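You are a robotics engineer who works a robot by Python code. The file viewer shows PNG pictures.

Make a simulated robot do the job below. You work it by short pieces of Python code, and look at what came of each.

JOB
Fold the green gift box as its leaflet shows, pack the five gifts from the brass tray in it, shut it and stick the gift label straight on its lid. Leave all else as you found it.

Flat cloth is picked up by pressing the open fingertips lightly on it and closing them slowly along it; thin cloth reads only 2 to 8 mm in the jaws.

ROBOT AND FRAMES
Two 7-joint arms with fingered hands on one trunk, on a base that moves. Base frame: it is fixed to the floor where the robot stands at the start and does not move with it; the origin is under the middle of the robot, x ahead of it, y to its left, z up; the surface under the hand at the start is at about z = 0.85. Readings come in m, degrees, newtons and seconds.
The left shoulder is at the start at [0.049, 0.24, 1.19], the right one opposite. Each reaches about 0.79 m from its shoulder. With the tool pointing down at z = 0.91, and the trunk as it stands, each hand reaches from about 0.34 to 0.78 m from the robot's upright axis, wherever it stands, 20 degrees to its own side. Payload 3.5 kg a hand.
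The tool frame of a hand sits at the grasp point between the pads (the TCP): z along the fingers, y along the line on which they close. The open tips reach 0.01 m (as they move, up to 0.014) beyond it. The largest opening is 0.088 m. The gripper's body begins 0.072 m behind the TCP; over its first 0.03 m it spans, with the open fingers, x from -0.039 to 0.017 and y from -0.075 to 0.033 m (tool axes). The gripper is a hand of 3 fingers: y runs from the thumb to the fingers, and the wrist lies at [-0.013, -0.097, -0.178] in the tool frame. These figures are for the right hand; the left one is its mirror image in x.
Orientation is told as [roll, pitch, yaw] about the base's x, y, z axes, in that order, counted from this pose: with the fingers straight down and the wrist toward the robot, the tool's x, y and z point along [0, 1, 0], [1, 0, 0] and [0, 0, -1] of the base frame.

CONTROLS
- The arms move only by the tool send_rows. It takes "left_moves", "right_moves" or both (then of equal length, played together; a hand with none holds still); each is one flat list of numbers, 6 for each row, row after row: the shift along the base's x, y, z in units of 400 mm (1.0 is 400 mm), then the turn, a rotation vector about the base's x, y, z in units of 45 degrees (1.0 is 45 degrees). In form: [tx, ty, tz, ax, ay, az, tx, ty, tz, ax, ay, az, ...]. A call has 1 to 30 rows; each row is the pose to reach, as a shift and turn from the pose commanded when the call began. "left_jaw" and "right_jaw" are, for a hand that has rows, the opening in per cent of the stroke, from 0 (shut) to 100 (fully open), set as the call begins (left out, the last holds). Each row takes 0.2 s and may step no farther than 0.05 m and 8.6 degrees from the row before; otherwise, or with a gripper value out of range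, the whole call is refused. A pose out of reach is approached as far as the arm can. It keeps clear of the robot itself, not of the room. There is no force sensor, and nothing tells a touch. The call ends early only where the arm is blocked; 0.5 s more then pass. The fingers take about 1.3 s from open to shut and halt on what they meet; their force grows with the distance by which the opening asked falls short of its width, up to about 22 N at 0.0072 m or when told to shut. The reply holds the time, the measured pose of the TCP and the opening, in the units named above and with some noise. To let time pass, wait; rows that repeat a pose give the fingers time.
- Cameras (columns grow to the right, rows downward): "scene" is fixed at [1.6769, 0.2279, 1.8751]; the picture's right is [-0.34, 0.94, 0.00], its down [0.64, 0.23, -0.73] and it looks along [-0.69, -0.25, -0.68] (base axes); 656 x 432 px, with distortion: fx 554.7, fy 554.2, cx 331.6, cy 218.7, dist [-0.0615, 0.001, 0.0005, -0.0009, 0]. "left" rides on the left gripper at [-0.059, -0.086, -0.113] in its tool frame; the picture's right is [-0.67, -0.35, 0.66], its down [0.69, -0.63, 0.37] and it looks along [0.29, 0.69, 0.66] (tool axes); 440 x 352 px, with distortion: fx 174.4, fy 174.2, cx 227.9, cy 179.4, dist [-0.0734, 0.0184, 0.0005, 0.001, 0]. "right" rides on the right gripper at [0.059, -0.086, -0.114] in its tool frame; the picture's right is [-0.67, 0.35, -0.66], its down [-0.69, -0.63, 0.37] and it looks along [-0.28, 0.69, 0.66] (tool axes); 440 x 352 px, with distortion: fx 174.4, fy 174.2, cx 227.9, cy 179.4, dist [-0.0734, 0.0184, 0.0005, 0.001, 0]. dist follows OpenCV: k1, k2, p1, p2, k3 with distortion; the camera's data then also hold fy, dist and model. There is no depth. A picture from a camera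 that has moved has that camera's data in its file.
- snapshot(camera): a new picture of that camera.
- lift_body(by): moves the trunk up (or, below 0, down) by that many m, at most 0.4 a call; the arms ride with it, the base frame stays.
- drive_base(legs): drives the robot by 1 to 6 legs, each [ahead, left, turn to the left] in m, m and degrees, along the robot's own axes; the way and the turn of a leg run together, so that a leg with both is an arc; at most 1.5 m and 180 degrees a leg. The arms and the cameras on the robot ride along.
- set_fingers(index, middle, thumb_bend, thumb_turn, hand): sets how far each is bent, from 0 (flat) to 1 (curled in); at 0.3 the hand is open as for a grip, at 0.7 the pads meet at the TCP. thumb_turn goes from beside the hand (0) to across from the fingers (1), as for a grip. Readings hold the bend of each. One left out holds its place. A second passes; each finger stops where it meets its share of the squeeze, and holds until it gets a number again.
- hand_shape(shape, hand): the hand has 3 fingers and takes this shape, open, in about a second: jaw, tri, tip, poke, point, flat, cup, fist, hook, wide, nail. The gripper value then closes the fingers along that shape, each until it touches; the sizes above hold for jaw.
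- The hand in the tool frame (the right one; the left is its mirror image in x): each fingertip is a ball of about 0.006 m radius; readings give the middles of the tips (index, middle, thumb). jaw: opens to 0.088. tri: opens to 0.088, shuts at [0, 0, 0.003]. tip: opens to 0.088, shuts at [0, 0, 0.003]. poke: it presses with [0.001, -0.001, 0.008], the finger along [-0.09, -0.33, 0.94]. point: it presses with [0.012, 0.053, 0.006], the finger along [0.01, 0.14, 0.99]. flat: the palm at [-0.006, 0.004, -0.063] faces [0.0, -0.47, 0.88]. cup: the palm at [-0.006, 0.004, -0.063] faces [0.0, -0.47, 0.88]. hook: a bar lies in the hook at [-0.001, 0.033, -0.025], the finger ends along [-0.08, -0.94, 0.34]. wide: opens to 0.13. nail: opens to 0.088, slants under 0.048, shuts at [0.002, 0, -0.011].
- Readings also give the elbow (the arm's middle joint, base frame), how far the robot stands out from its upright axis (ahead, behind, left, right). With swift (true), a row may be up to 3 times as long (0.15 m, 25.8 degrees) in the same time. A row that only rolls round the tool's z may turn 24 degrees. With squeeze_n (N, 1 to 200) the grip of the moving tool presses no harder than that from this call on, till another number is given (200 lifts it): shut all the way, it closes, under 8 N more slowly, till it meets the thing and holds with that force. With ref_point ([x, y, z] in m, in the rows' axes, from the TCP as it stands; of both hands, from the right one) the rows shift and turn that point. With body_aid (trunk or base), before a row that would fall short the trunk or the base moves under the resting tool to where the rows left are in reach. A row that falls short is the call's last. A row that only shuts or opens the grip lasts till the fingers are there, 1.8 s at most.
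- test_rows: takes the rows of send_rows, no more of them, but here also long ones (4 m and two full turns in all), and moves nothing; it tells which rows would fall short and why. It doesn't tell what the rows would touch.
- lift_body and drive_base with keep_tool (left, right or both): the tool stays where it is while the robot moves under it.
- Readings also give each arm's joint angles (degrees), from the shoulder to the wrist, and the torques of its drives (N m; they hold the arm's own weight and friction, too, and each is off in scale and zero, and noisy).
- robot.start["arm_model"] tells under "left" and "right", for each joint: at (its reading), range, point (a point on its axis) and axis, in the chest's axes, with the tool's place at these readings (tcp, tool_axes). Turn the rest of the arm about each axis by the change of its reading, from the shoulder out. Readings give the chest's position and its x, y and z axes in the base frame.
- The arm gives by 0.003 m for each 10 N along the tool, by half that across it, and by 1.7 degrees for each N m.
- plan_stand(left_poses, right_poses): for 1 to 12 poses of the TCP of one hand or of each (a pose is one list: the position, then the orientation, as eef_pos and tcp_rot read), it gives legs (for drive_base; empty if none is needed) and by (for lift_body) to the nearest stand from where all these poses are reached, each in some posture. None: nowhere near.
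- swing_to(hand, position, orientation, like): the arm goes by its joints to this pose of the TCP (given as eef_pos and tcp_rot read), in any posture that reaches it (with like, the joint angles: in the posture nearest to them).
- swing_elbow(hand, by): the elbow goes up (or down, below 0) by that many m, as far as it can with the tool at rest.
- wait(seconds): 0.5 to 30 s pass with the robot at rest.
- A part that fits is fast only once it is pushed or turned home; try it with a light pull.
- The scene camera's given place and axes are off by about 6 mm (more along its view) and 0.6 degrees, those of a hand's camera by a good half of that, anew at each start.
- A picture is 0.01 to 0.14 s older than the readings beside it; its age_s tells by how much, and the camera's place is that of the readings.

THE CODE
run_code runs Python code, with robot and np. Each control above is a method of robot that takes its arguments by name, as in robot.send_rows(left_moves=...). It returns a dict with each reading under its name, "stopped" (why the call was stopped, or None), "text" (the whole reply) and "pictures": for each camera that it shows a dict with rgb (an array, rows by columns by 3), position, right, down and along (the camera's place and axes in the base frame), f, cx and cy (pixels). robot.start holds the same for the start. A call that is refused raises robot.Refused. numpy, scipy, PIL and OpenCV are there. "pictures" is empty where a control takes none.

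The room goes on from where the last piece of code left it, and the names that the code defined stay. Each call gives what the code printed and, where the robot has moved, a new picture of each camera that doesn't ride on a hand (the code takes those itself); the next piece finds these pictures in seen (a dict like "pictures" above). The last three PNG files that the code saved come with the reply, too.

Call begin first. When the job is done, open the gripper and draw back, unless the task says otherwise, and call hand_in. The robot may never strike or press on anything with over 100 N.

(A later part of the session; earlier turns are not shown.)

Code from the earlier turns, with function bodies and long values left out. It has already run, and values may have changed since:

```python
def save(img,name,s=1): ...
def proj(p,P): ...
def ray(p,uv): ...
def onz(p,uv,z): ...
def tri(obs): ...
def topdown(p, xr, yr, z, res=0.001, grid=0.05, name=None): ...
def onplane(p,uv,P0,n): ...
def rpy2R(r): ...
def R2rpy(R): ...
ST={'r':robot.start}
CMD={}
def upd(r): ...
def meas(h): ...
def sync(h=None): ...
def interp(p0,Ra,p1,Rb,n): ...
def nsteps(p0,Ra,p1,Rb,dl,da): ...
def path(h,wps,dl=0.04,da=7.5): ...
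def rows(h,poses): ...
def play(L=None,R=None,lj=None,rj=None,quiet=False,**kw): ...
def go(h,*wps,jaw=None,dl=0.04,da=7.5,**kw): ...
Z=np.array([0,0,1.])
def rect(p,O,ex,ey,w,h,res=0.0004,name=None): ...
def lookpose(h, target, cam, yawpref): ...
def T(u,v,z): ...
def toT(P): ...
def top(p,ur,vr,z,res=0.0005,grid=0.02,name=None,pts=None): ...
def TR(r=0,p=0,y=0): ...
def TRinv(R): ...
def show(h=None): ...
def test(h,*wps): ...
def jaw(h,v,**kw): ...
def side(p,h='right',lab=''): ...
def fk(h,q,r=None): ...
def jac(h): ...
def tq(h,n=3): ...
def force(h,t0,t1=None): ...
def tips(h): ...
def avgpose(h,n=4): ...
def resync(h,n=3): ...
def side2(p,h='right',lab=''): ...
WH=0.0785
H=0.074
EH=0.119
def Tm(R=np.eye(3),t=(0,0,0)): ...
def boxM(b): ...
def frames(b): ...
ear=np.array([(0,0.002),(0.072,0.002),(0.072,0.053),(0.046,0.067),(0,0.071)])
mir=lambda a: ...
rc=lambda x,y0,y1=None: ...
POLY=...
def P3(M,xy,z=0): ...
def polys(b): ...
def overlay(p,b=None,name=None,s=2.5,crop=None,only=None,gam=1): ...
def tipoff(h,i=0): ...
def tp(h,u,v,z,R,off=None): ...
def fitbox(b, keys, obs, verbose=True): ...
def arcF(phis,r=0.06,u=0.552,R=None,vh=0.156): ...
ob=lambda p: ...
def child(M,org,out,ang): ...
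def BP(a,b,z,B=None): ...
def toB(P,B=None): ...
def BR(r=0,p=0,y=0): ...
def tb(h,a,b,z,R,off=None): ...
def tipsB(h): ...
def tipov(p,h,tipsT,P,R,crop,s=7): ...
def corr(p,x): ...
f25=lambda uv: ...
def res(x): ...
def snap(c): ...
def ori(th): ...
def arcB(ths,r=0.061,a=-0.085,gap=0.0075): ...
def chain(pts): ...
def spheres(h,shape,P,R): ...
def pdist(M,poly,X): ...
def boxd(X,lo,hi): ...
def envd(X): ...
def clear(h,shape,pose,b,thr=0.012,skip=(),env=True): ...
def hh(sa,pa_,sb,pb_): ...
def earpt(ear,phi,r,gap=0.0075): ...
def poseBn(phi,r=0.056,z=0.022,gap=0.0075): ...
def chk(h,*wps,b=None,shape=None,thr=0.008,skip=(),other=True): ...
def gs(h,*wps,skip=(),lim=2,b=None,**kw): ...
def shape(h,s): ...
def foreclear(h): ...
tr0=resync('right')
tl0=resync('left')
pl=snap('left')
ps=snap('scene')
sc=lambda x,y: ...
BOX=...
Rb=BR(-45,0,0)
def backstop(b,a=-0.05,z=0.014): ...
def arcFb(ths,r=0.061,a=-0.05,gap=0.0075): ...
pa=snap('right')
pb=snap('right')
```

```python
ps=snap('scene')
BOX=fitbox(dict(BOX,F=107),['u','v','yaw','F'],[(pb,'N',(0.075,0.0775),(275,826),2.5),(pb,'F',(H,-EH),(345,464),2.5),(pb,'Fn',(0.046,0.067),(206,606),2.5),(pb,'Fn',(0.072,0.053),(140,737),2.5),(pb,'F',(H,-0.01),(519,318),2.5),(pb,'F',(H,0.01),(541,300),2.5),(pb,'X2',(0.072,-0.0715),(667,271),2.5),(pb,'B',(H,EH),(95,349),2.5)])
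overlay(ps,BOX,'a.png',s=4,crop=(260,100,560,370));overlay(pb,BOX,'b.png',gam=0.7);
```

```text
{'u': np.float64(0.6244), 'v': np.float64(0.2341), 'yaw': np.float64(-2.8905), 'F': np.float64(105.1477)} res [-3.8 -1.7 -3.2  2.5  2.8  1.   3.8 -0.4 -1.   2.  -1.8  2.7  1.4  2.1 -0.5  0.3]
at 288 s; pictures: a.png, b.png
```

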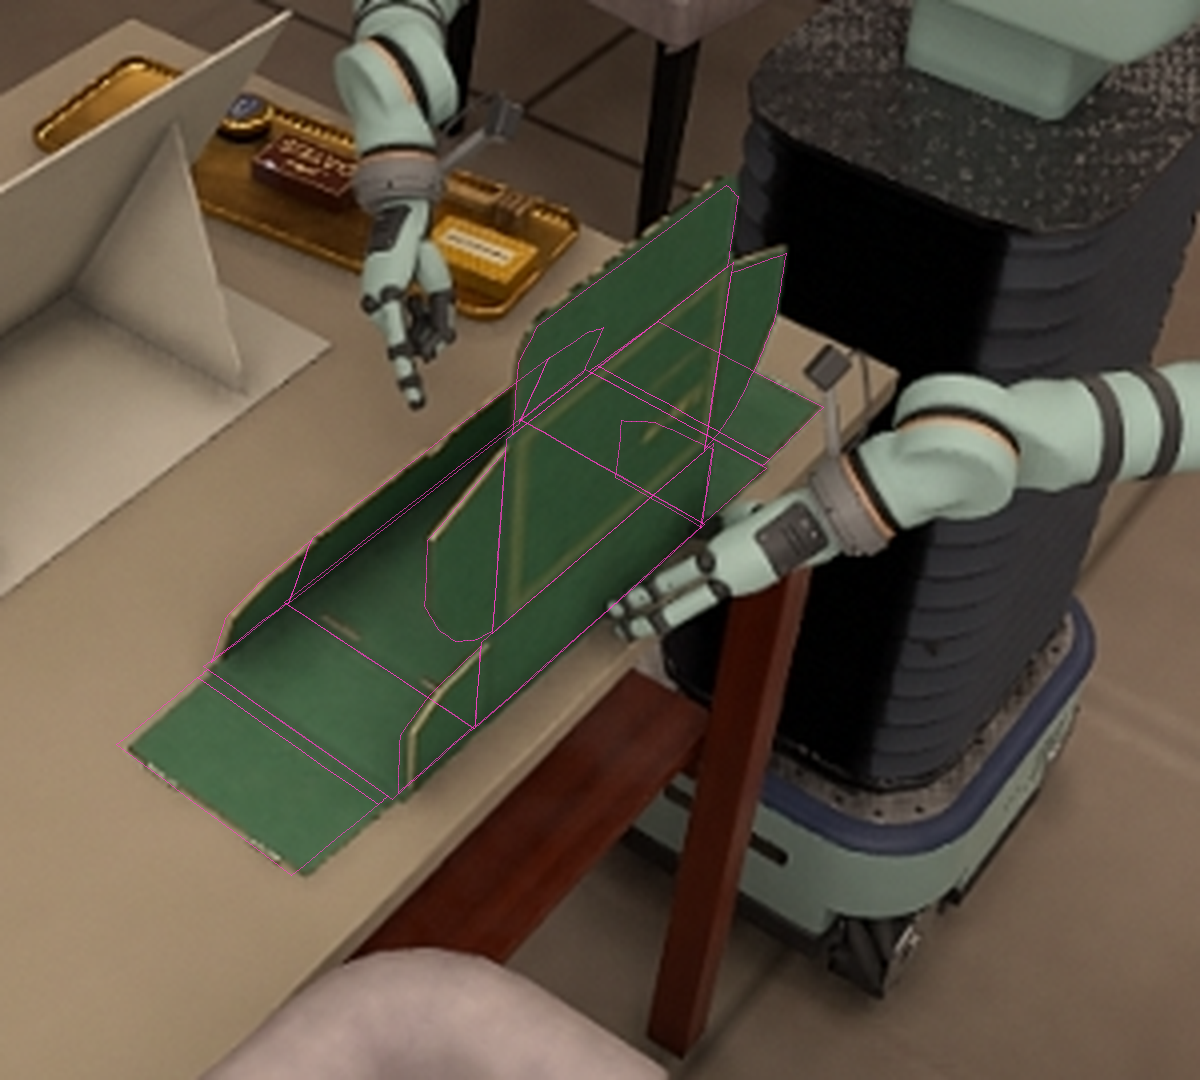

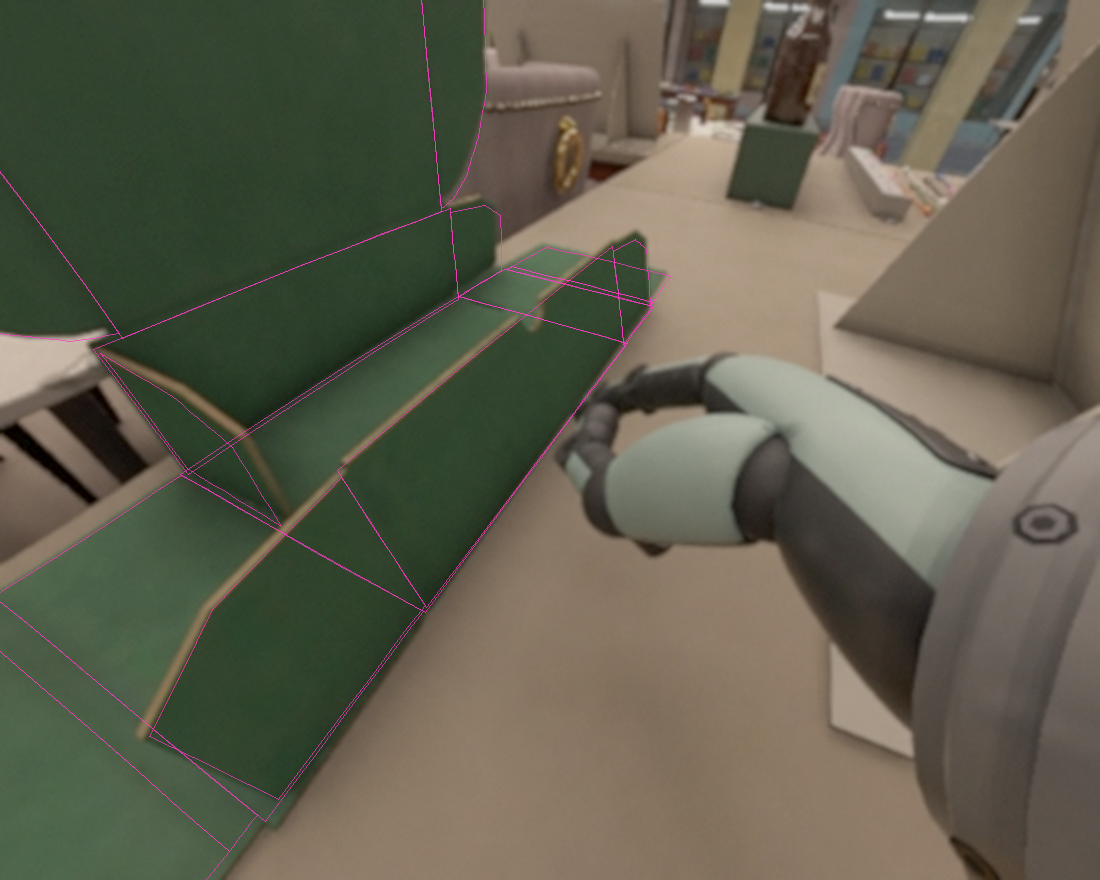

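```python
BOX.update(v=0.236,yaw=-2.4,Bn=92)
def poseFn(phi,r=0.056,z=0.02,gap=0.0075):
    a,b=earpt('Fn',phi,r,gap)
    return tb('right',a,b,z,BR(0,-10,np.interp(phi,[0,60,135],[35,25,5])))
hold=(BP(-0.205,0.055,0.002),BR(-30,-3.5,0))
print(clear('left','jaw',hold,BOX,0.015,skip=('table',)))
for phi in [0,20,45,70,90,110,130,140]:
    print(phi,clear('right','point',poseFn(phi),dict(BOX,Fn=phi,F=92),0.012),hh('jaw',hold,'point',poseFn(phi)))
gs('left',backstop(0.12,z=0.03),(BP(-0.2,0.15,0.06),Rb),(hold[0]+0.03*Z,hold[1]),lim=-3)
tl0=resync('left');print(tipsB('left'))
go('left',(hold[0]+0.002*Z,hold[1]),dl=0.005);print(force('left',tl0),tipsB('left'))
overlay(snap('left'),BOX,'a.png',gam=0.7)
test('right',poseFn(0,gap=0.03),*[poseFn(x) for x in range(0,140,10)]);
```

```text
[('i', 'N', 0), ('m', 'N', -7), ('t', 'N2', -7)]
0 [('i', 'Fn', 1)] (np.float64(0.126), 'i', 'i')
20 [('i', 'Fn', 1)] (np.float64(0.106), 'i', 'i')
45 [('i', 'Fn', 1)] (np.float64(0.083), 'i', 'i')
70 [('i', 'Fn', 0)] (np.float64(0.067), 'cam', 'cam')
90 [('i', 'Fn', 0)] (np.float64(0.044), 'cam', 'cam')
110 [('i', 'Fn', 0)] (np.float64(0.03), 'cam', 'cam')
130 [('palm', 'F', 10), ('palm', 'Fn', 10), ('i', 'Fn', -1), ('m', 'F', 11), ('m', 'Fn', 7)] (np.float64(0.03), 'cam', 'cam')
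140 [('palm', 'F', 5), ('palm', 'Fn', 5), ('i', 'Fn', -1), ('m', 'F', 5), ('m', 'Fn', 1)] (np.float64(0.036), 'cam', 'cam')
near left {('m', 'table'): 8}
left uvz [0.4208 0.2988 0.8844] rpy [-30.2  -3.4  -2.2] w 0.0856 err [-1.1 -0.7 -0.6] q [ 34  39 -41 121  46 -76  94] elb [0.17 0.64 0.96]
resync left [-1.1 -0.5 -0.6]
[[-0.1571  0.0495  0.035 ]
 [-0.1561  0.0614  0.0272]
 [-0.2557  0.0542  0.0277]]
left uvz [0.4212 0.3012 0.8627] rpy [-29.9  -3.8  -2.7] w 0.0854 err [-0.7  1.6  5.7] q [ 32  38 -42 118  43 -71  91] elb [0.17 0.64 0.95]
[  1.57218207  -4.10191773 -16.9620417 ] [[-0.1568  0.0512  0.0135]
 [-0.1557  0.0619  0.0064]
 [-0.2559  0.0554  0.0057]]
every row is in reach
at 294 s; pictures: scene, a.png
```

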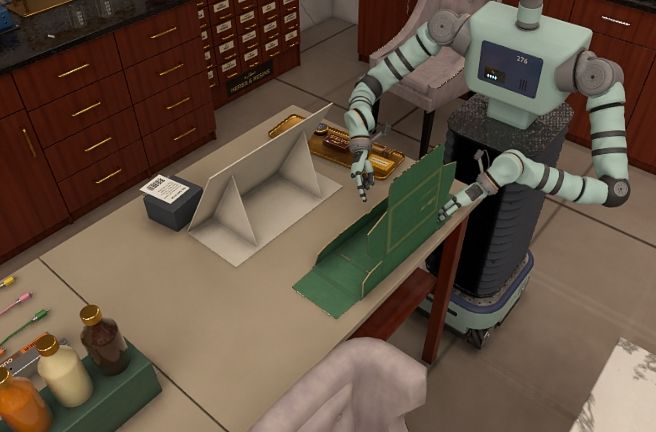

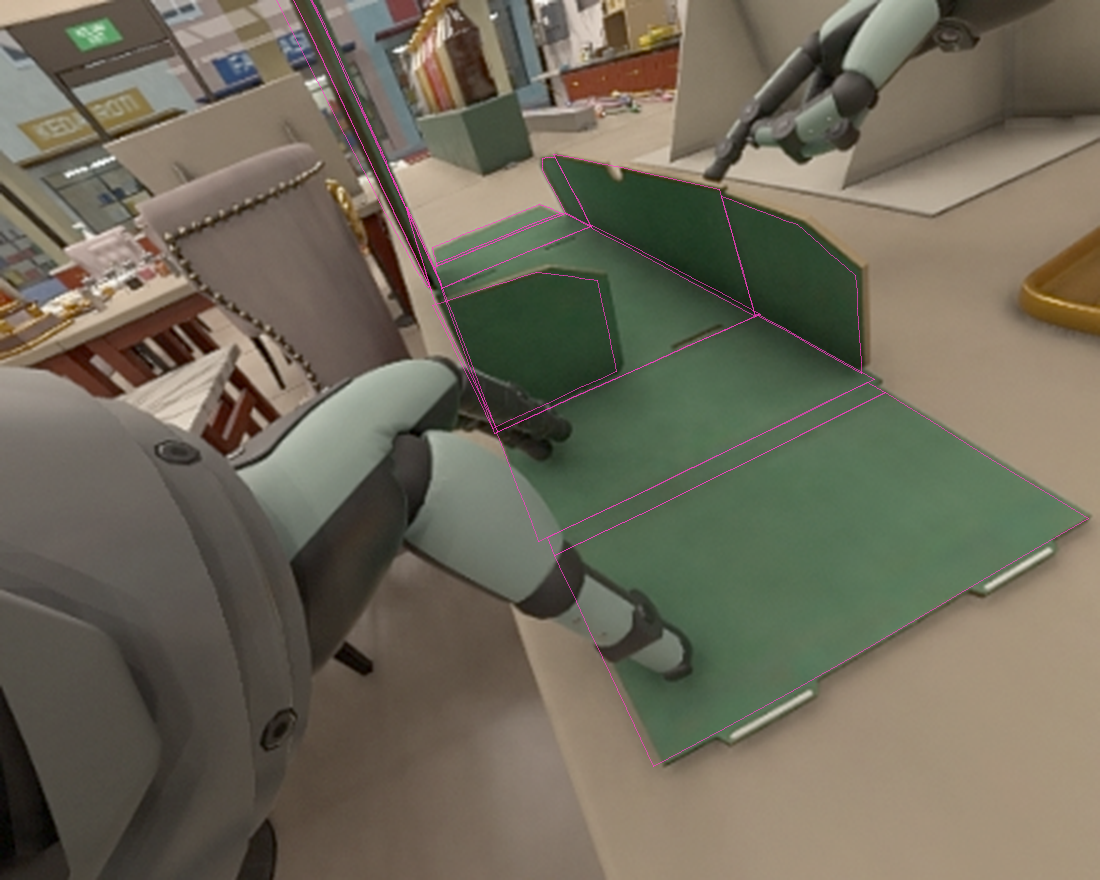

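```python
gs('right',tb('right',-0.17,-0.115,0.06,BR(10,-5,25)),poseFn(0,gap=0.02),dl=0.02)
tr0=resync('right')
go('right',*[poseFn(x) for x in range(0,67,6)],dl=0.006);print(tipsB('right')[0])
overlay(snap('left'),dict(BOX,Fn=62,F=95),'a.png',gam=0.7);overlay(snap('right'),dict(BOX,Fn=62,F=95),'b.png',gam=0.7);
```

```text
near right {('m', 'tray'): 5}
right uvz [0.4066 0.1076 0.8638] rpy [ 0.2 -9.7 33.1] w 0.0 err [-1.3  1.  -0.5] q [ 28  50 -36 124  52 -70  48] elb [ 0.14 -0.2   0.98]
resync right [ 0.5  0.1 -0.3]
right uvz [0.429  0.1758 0.8714] rpy [  0.  -12.   19.2] w 0.0803 err [-1.1 -6.1  7.1] q [ 33  31 -40 120  38 -90  68] elb [ 0.17 -0.11  0.94]
[-0.1516 -0.0404  0.0292]
at 305 s; pictures: scene, a.png, b.png
```

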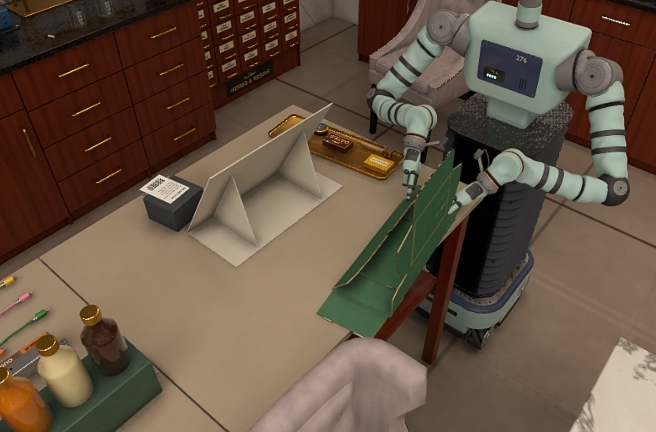

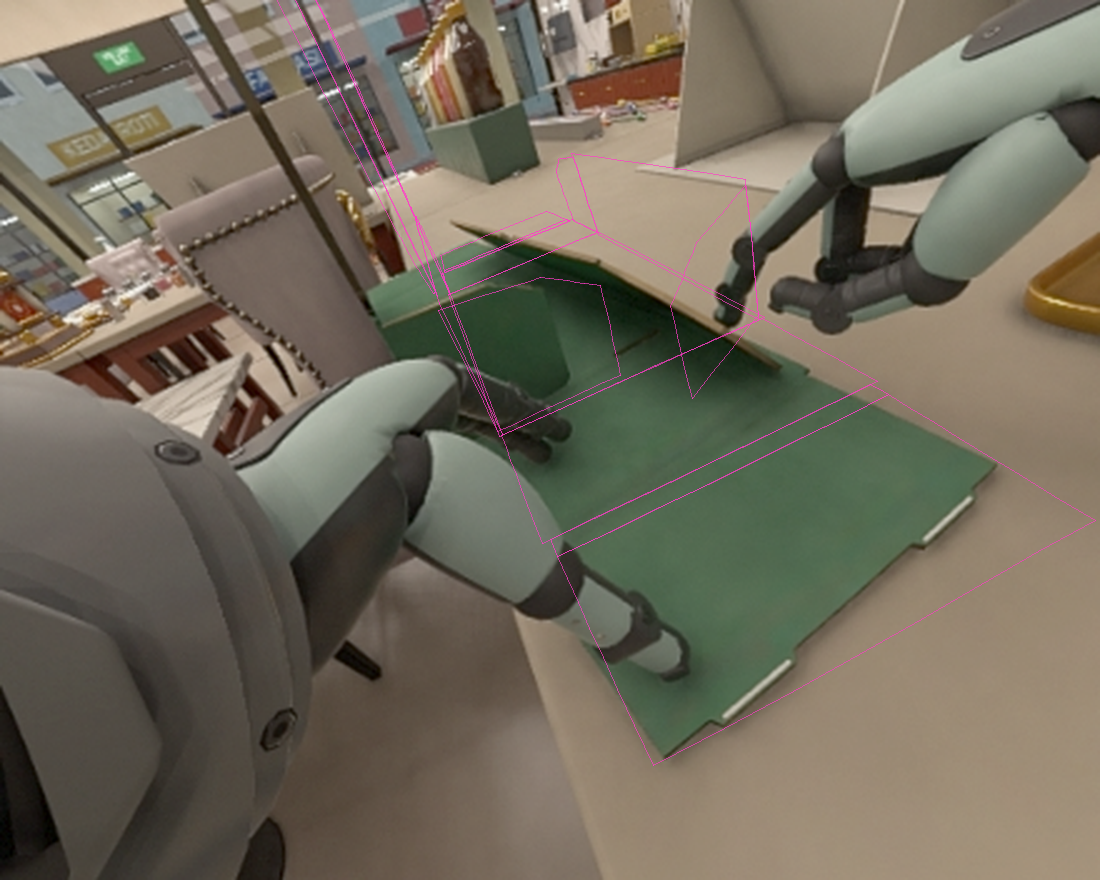

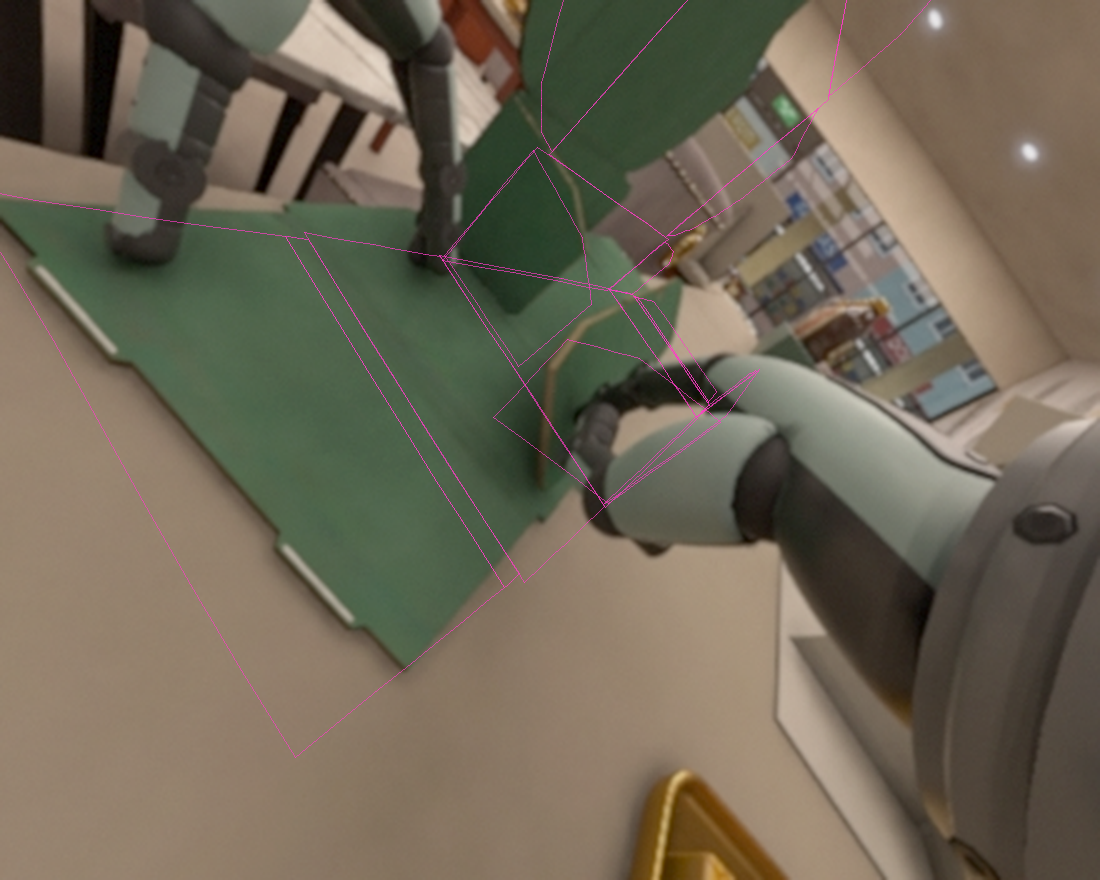

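```python
go('right',tb('right',-0.165,-0.07,0.04,BR(0,-10,27)),tb('right',-0.17,-0.11,0.06,BR(0,-10,30)),dl=0.025)
upd(robot.wait(seconds=1))
pl=snap('left');pr=snap('right');ps=snap('scene')
overlay(pl,None,'a.png',gam=0.7);overlay(pr,None,'b.png',gam=0.7);overlay(ps,None,'c.png',s=4,crop=(260,100,560,370));show()
```

```text
right uvz [0.4099 0.0999 0.9041] rpy [ -0.5 -10.2  27.5] w 0.0803 err [ 0.7  1.5 -0.2] q [ 28  49 -31 129  55 -82  56] elb [ 0.14 -0.2   0.98]
left uvz [0.4217 0.3003 0.8645] rpy [-29.7  -4.4  -2.5] w 0.0846 err [-0.2  0.8  7.5] q [ 32  38 -42 118  42 -71  91] elb [0.16 0.64 0.95]
right uvz [0.41   0.1    0.9041] rpy [ -0.5 -10.2  27.5] w 0.0803 err [ 0.8  1.6 -0.2] q [ 28  49 -31 129  55 -82  56] elb [ 0.14 -0.2   0.98]
at 308 s; pictures: scene, a.png, b.png, c.png
```

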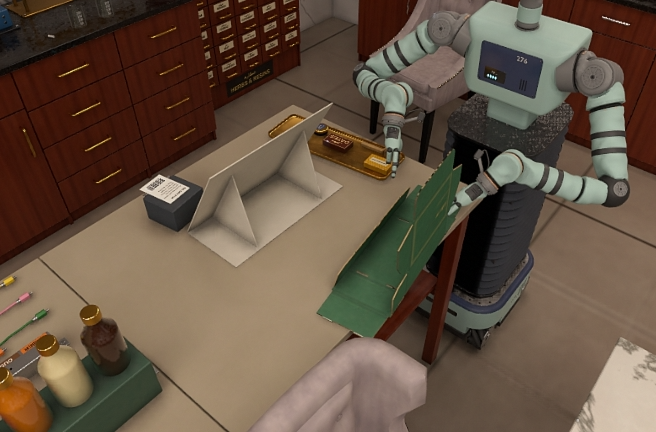

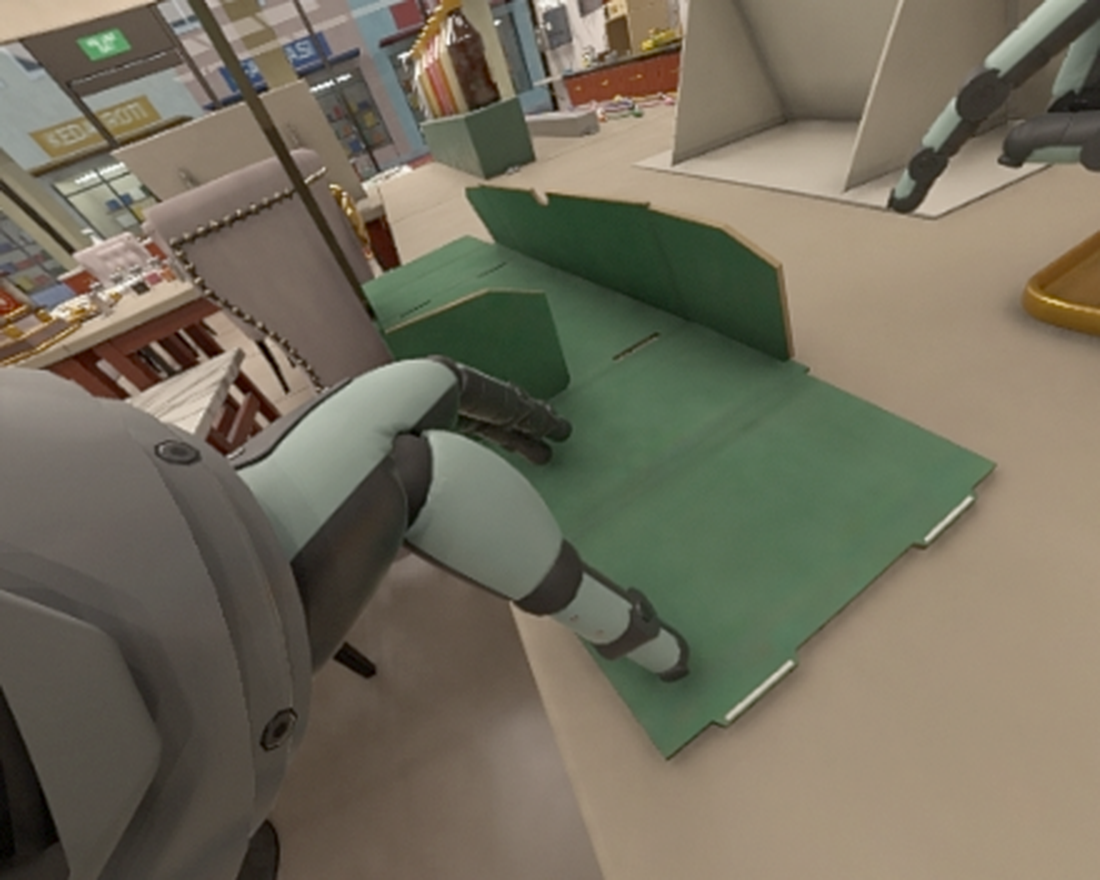

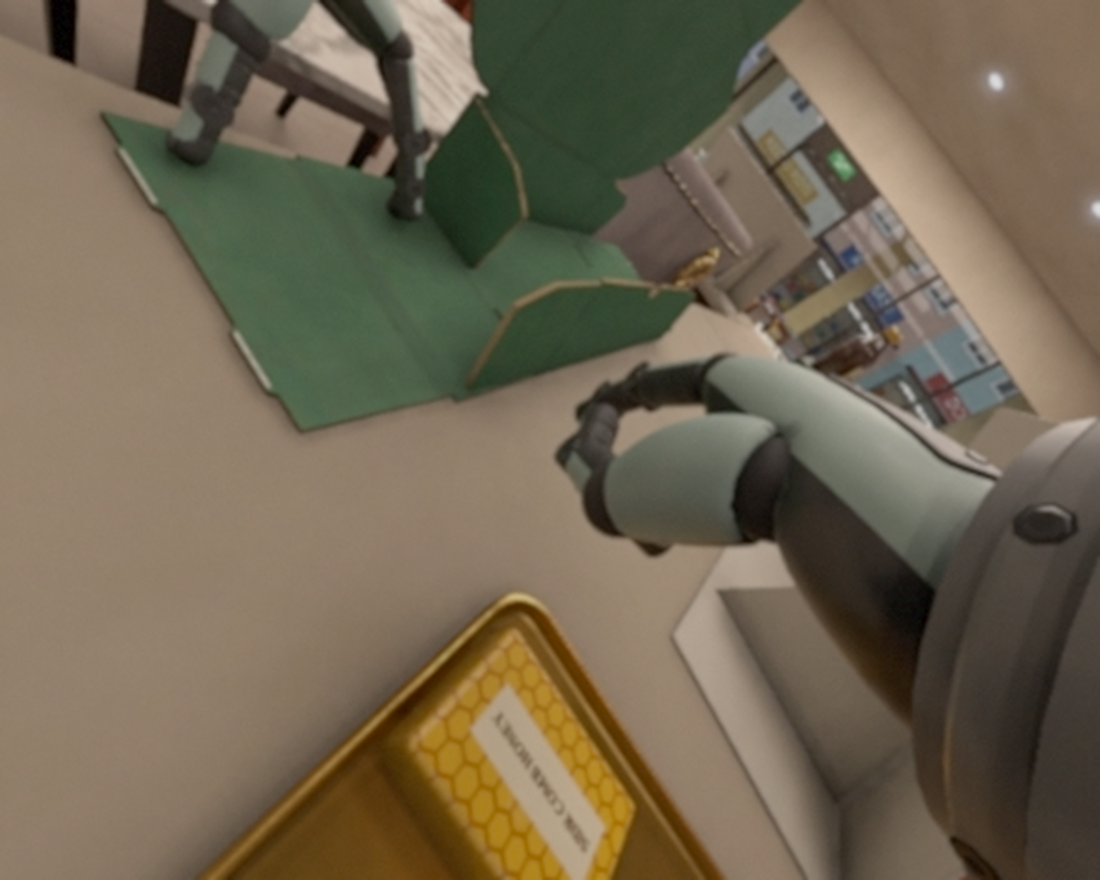

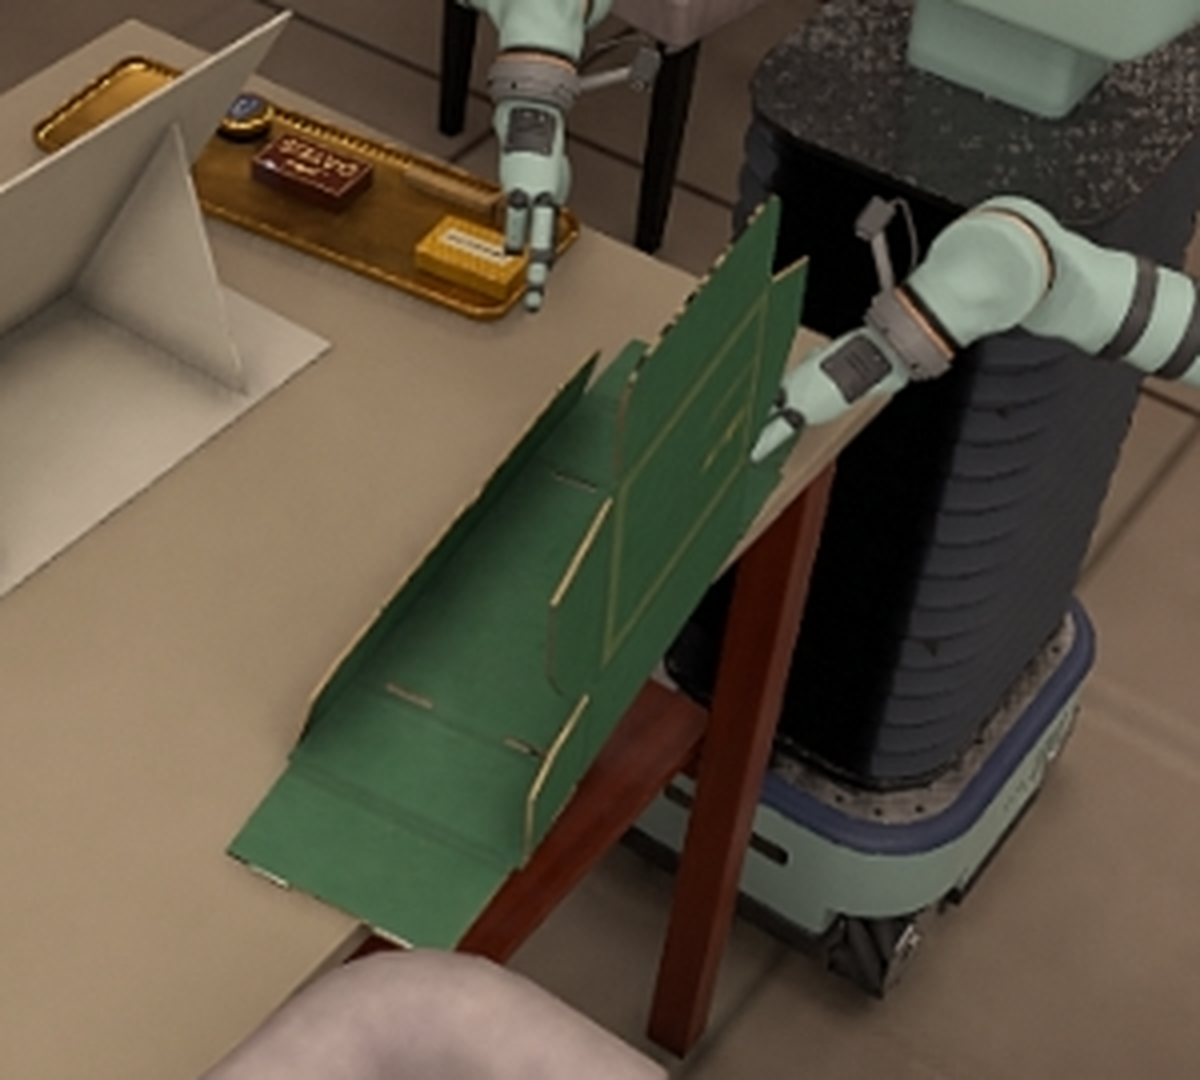

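```python
ear[:]=[(0,0.002),(0.075,0.002),(0.075,0.054),(0.047,0.068),(0,0.072)]
POLY.update(Fn=ear,Bf=ear,Ff=mir(ear),Bn=mir(ear))
BOX=fitbox(dict(BOX,F=110,yaw=9,v=0.28),['u','v','yaw','F','Bn','Fn','B'],[(pl,'N2',(0.072,-0.0715),(668,754),2.5),(pl,'N2',(0.072,0.0715),(996,465),2.5),(pl,'N',(0.075,0.0775),(808,369),2.5),(pl,'F',(H,-EH),(647,205),2.5),(pl,'Fn',(0.075,0.054),(776,269),2.5),(pl,'F',(H,-0.01),(549,198),2.5),(pl,'X2',(0.072,-0.0715),(468,237),2.5),
 (pr,'N2',(0.072,-0.0715),(103,113),2.5),(pr,'N2',(0.072,0.0715),(303,429),2.5),(pr,'Bn',(0.075,-0.054),(527,215),2.5),(pl,'Bn',(0.075,-0.054),(542,292),2.5),(ps,'X2',(0.072,-0.0715),sc(227,851),2.5),(ps,'Dn',(0.065,-0.122),sc(806,258),2.5),(ps,'Df',(0.065,0.122),sc(554,604),2.5)])
overlay(pl,BOX,'a.png',gam=0.7);overlay(ps,BOX,'c.png',s=4,crop=(260,100,560,370))
fork=(BP(-0.08,-0.06,0.052),BR(0,0,55))
print(clear('right','jaw',fork,BOX,0.02),hh('jaw',CMD['left'],'jaw',fork))
test('right',(fork[0]+0.06*Z,fork[1]),fork);
```

```text
{'u': np.float64(0.637), 'v': np.float64(0.2827), 'yaw': np.float64(8.0774), 'F': np.float64(103.8677), 'Bn': np.float64(94.1121), 'Fn': np.float64(1.7233), 'B': np.float64(90.7379)} res [-1.1  0.3  0.3 -1.1 -1.7 -1.4 -0.2 -0.3  1.8  2.2 -2.  -2.7 -0.5 -1.  -0.8  0.9 -1.3  1.4 -0.9  2.9 -0.4  0.2 -2.   1.5  0.6  1.3  0.8  0.9]
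[] (np.float64(0.114), 'i', 'i')
every row is in reach
at 308 s; pictures: scene, a.png, c.png
```

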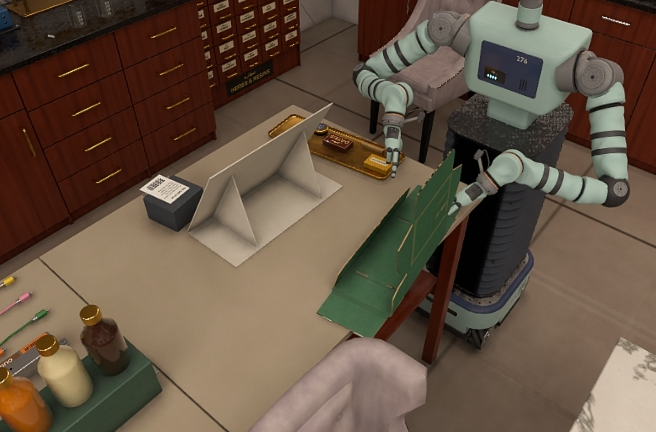

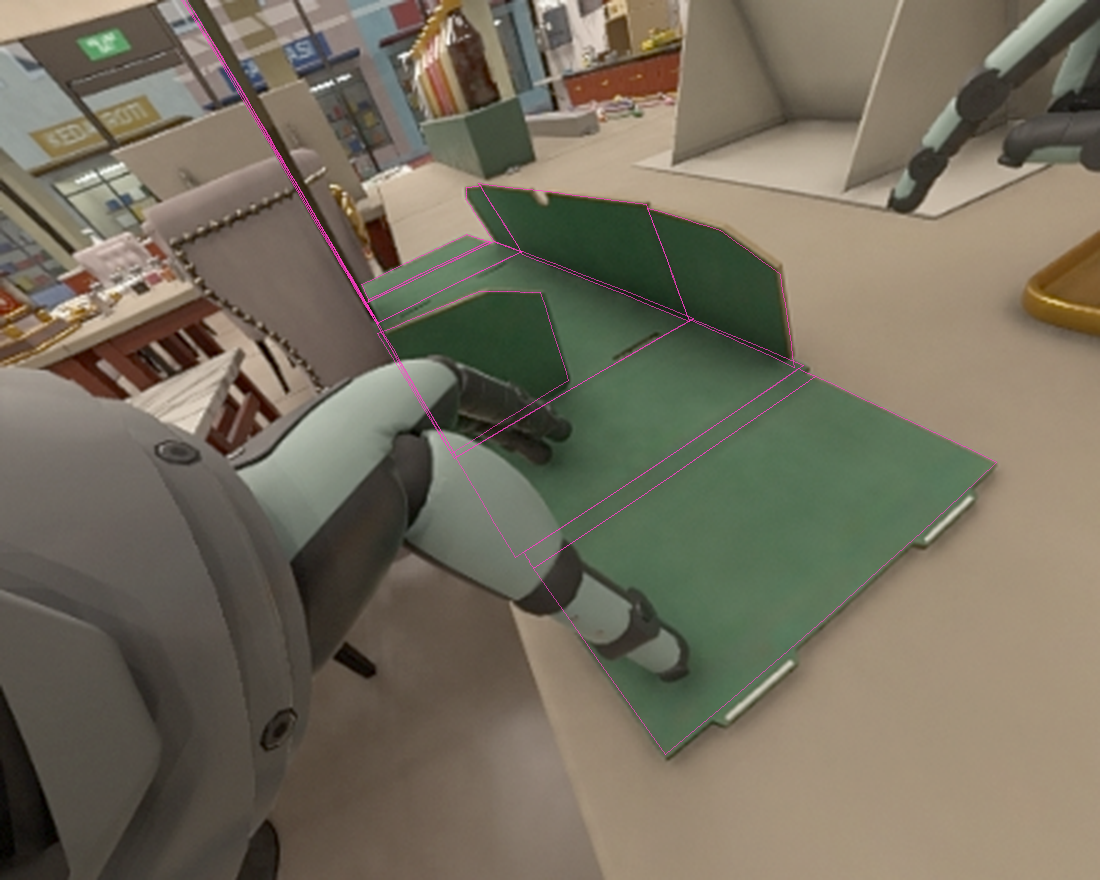

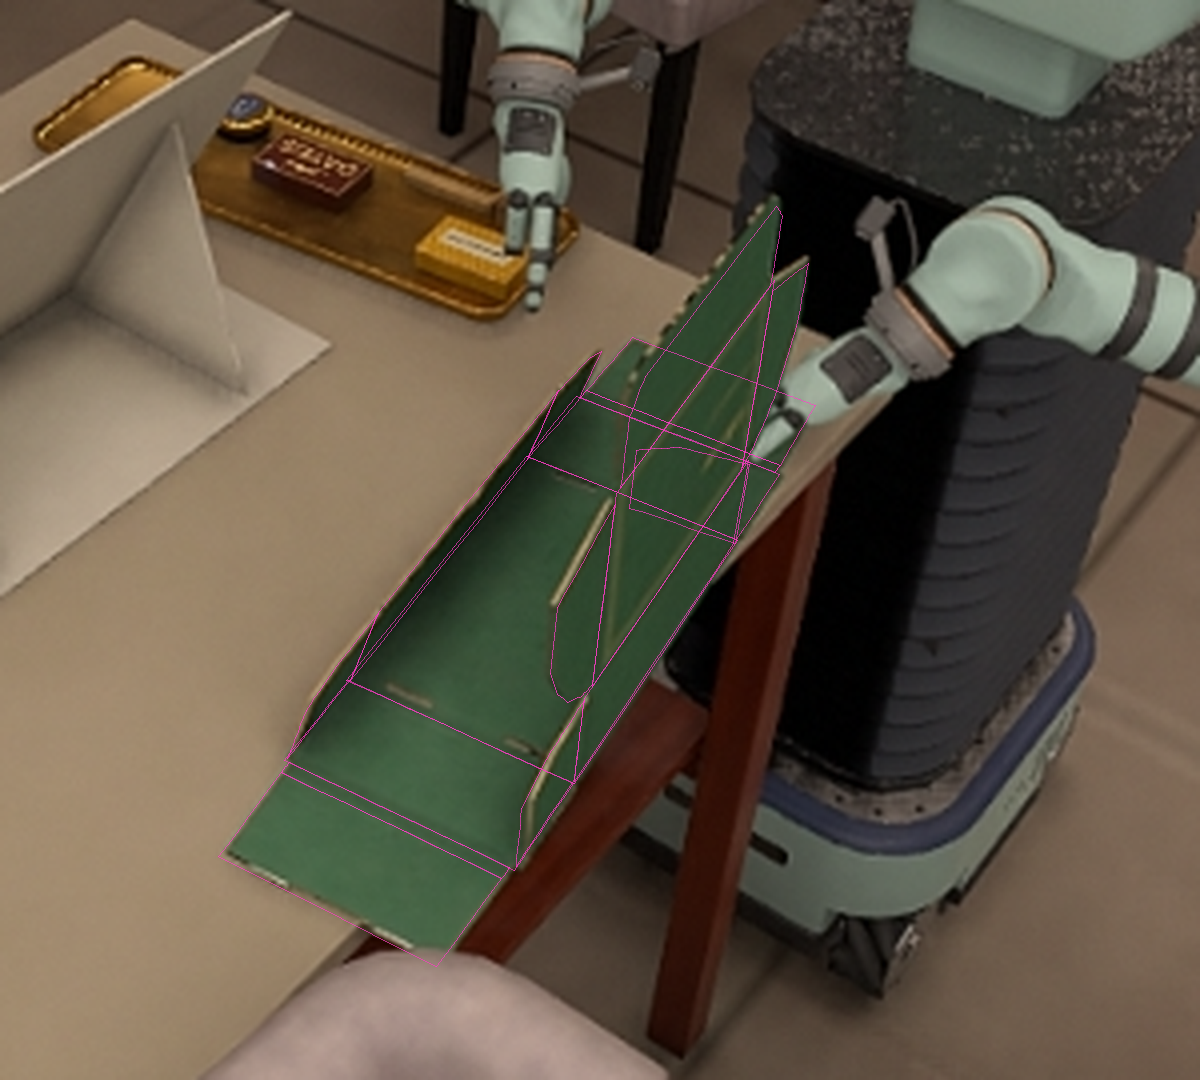

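```python
gs('right',(BP(-0.17,-0.13,0.13),BR(0,0,40)))
shape('right','jaw');jaw('right',50)
Rk=BR(0,0,55)
go('right',(BP(-0.115,-0.063,0.115),Rk),(BP(-0.115,-0.063,0.095),Rk));resync('right');print(tipsB('right'),foreclear('right'))
go('right',(BP(-0.115,-0.063,0.058),Rk),dl=0.01);print(tipsB('right'))
go('right',(BP(-0.115,-0.09,0.06),Rk),(BP(-0.115,-0.111,0.057),Rk),dl=0.005);print(tipsB('right'))
overlay(snap('left'),dict(BOX,F=70),'a.png',gam=0.7)
upd(robot.wait(seconds=5))
go('right',(BP(-0.115,-0.074,0.06),Rk),dl=0.01)
pl=snap('left');overlay(pl,dict(BOX,F=90),'b.png',gam=0.7);
```

```text
right uvz [0.4872 0.131  0.982 ] rpy [-0.1  0.1 47.8] w 0.0803 err [ 0.3  0.9 -1. ] q [ 58  47 -35 104  93 -89  34] elb [ 0.25 -0.16  1.07]
right uvz [0.5315 0.2061 0.9471] rpy [-0.2  0.  62.7] w 0.0441 err [-0.5  2.  -0.9] q [ 64  31 -38  81  93 -86  10] elb [ 0.29 -0.07  1.05]
resync right [-0.4  1.9 -0.8]
[[-0.1035 -0.0355  0.0912]
 [-0.0918 -0.0434  0.0906]
 [-0.1321 -0.0849  0.0921]] {}
right uvz [0.531  0.2042 0.9115] rpy [ 0.2 -0.2 63.2] w 0.0441 err [-1.   0.1  0.5] q [ 61  29 -38  79  90 -82   4] elb [ 0.28 -0.07  1.03]
[[-0.1046 -0.037   0.0556]
 [-0.0929 -0.0448  0.0549]
 [-0.1328 -0.0866  0.0564]]
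right uvz [0.5404 0.1569 0.9105] rpy [ 0.  -0.4 63.2] w 0.0441 err [1.6 0.3 0.5] q [ 58  34 -36  79  95 -83  -1] elb [ 0.27 -0.1   1.04]
[[-0.102  -0.0852  0.0547]
 [-0.0901 -0.0928  0.0533]
 [-0.1301 -0.1348  0.0553]]
right uvz [0.5351 0.1922 0.9136] rpy [ 0.1 -0.2 63.3] w 0.0442 err [ 1.6 -1.   0.6] q [ 60  31 -38  79  92 -82   4] elb [ 0.28 -0.08  1.04]
at 331 s; pictures: scene, a.png, b.png
```

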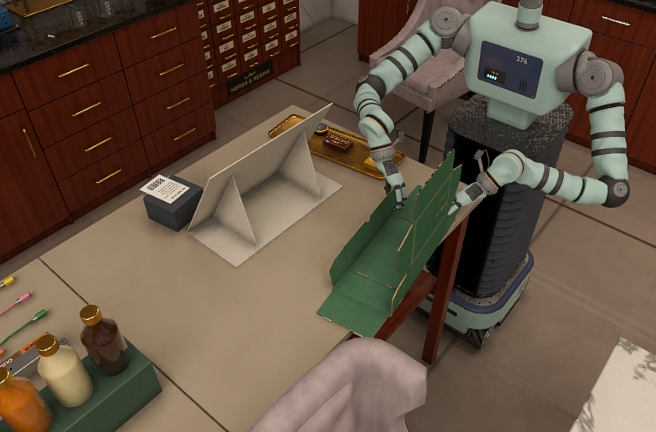

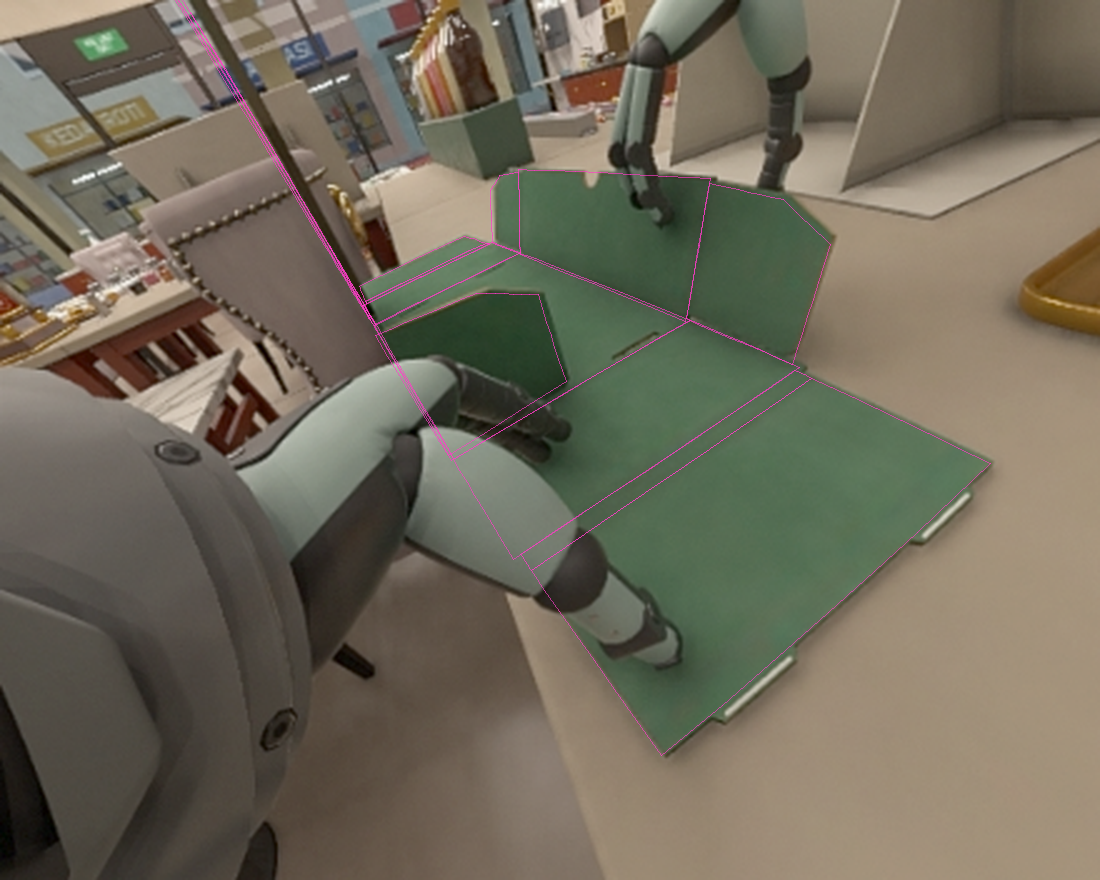

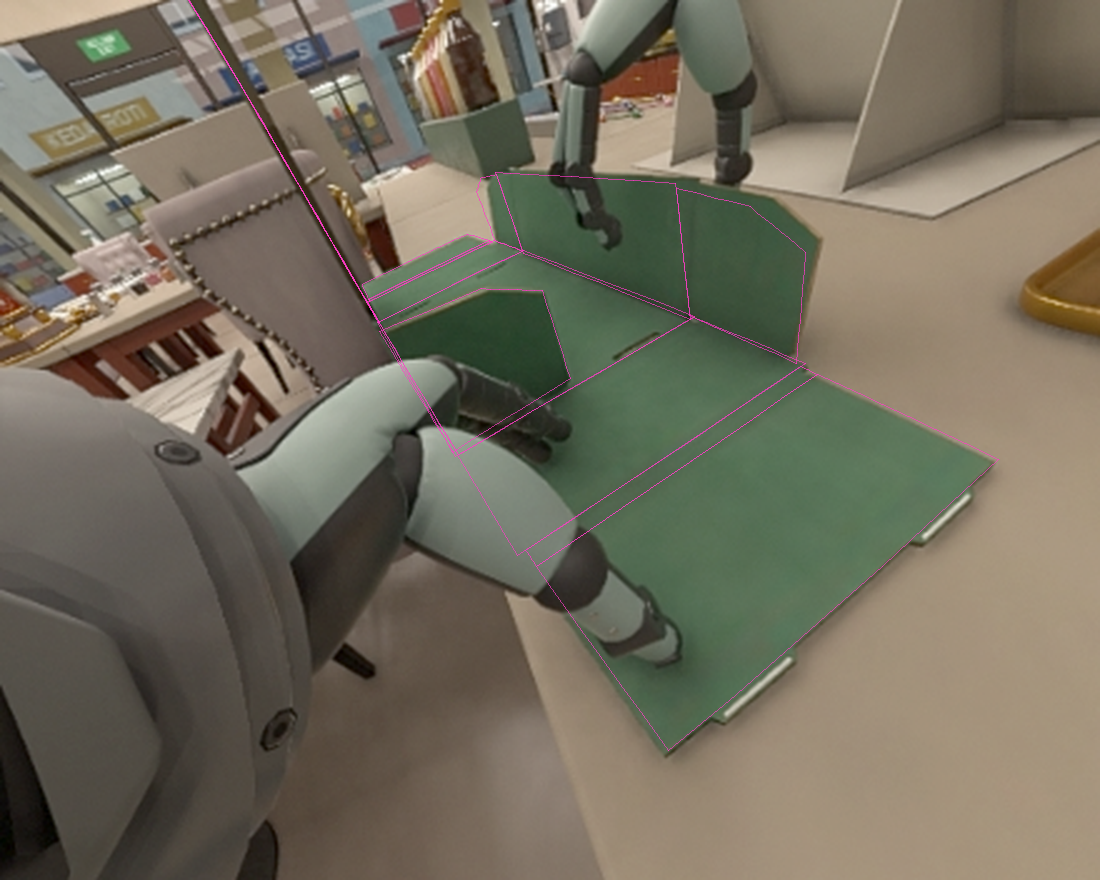

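```python
go('right',(BP(-0.08,-0.076,0.06),Rk),(BP(-0.08,-0.061,0.06),Rk),dl=0.005);print(tipsB('right'))
overlay(snap('left'),dict(BOX,F=90),'a.png',gam=0.7)
go('right',(BP(-0.08,-0.076,0.06),Rk),dl=0.005)
pl=snap('left');overlay(pl,dict(BOX,F=85),'b.png',gam=0.7);print(tipsB('left'),ST['r']['left_bend']);show('left')
```

```text
right uvz [0.5679 0.2102 0.9132] rpy [ 0.1 -0.2 63.3] w 0.0442 err [ 1.5 -0.8  0.2] q [ 66  25 -38  66  92 -80  -3] elb [ 0.3  -0.04  1.05]
[[-0.0673 -0.0363  0.0573]
 [-0.0557 -0.0448  0.0579]
 [-0.0954 -0.086   0.0581]]
right uvz [0.5692 0.1963 0.9129] rpy [ 0.2 -0.2 63.3] w 0.0439 err [ 0.7  0.1 -0.1] q [ 65  26 -37  66  93 -81  -4] elb [ 0.29 -0.05  1.05]
[[-0.1645  0.0338  0.0153]
 [-0.1612  0.0445  0.0086]
 [-0.2578  0.0559  0.0071]] [0.31, 0.3, 0.37, 0.84]
left uvz [0.4207 0.3004 0.864 ] rpy [-29.9  -4.4  -2.6] w 0.0788 err [-1.2  0.8  7. ] q [ 32  38 -42 119  42 -71  91] elb [0.16 0.64 0.95]
at 339 s; pictures: scene, a.png, b.png
```

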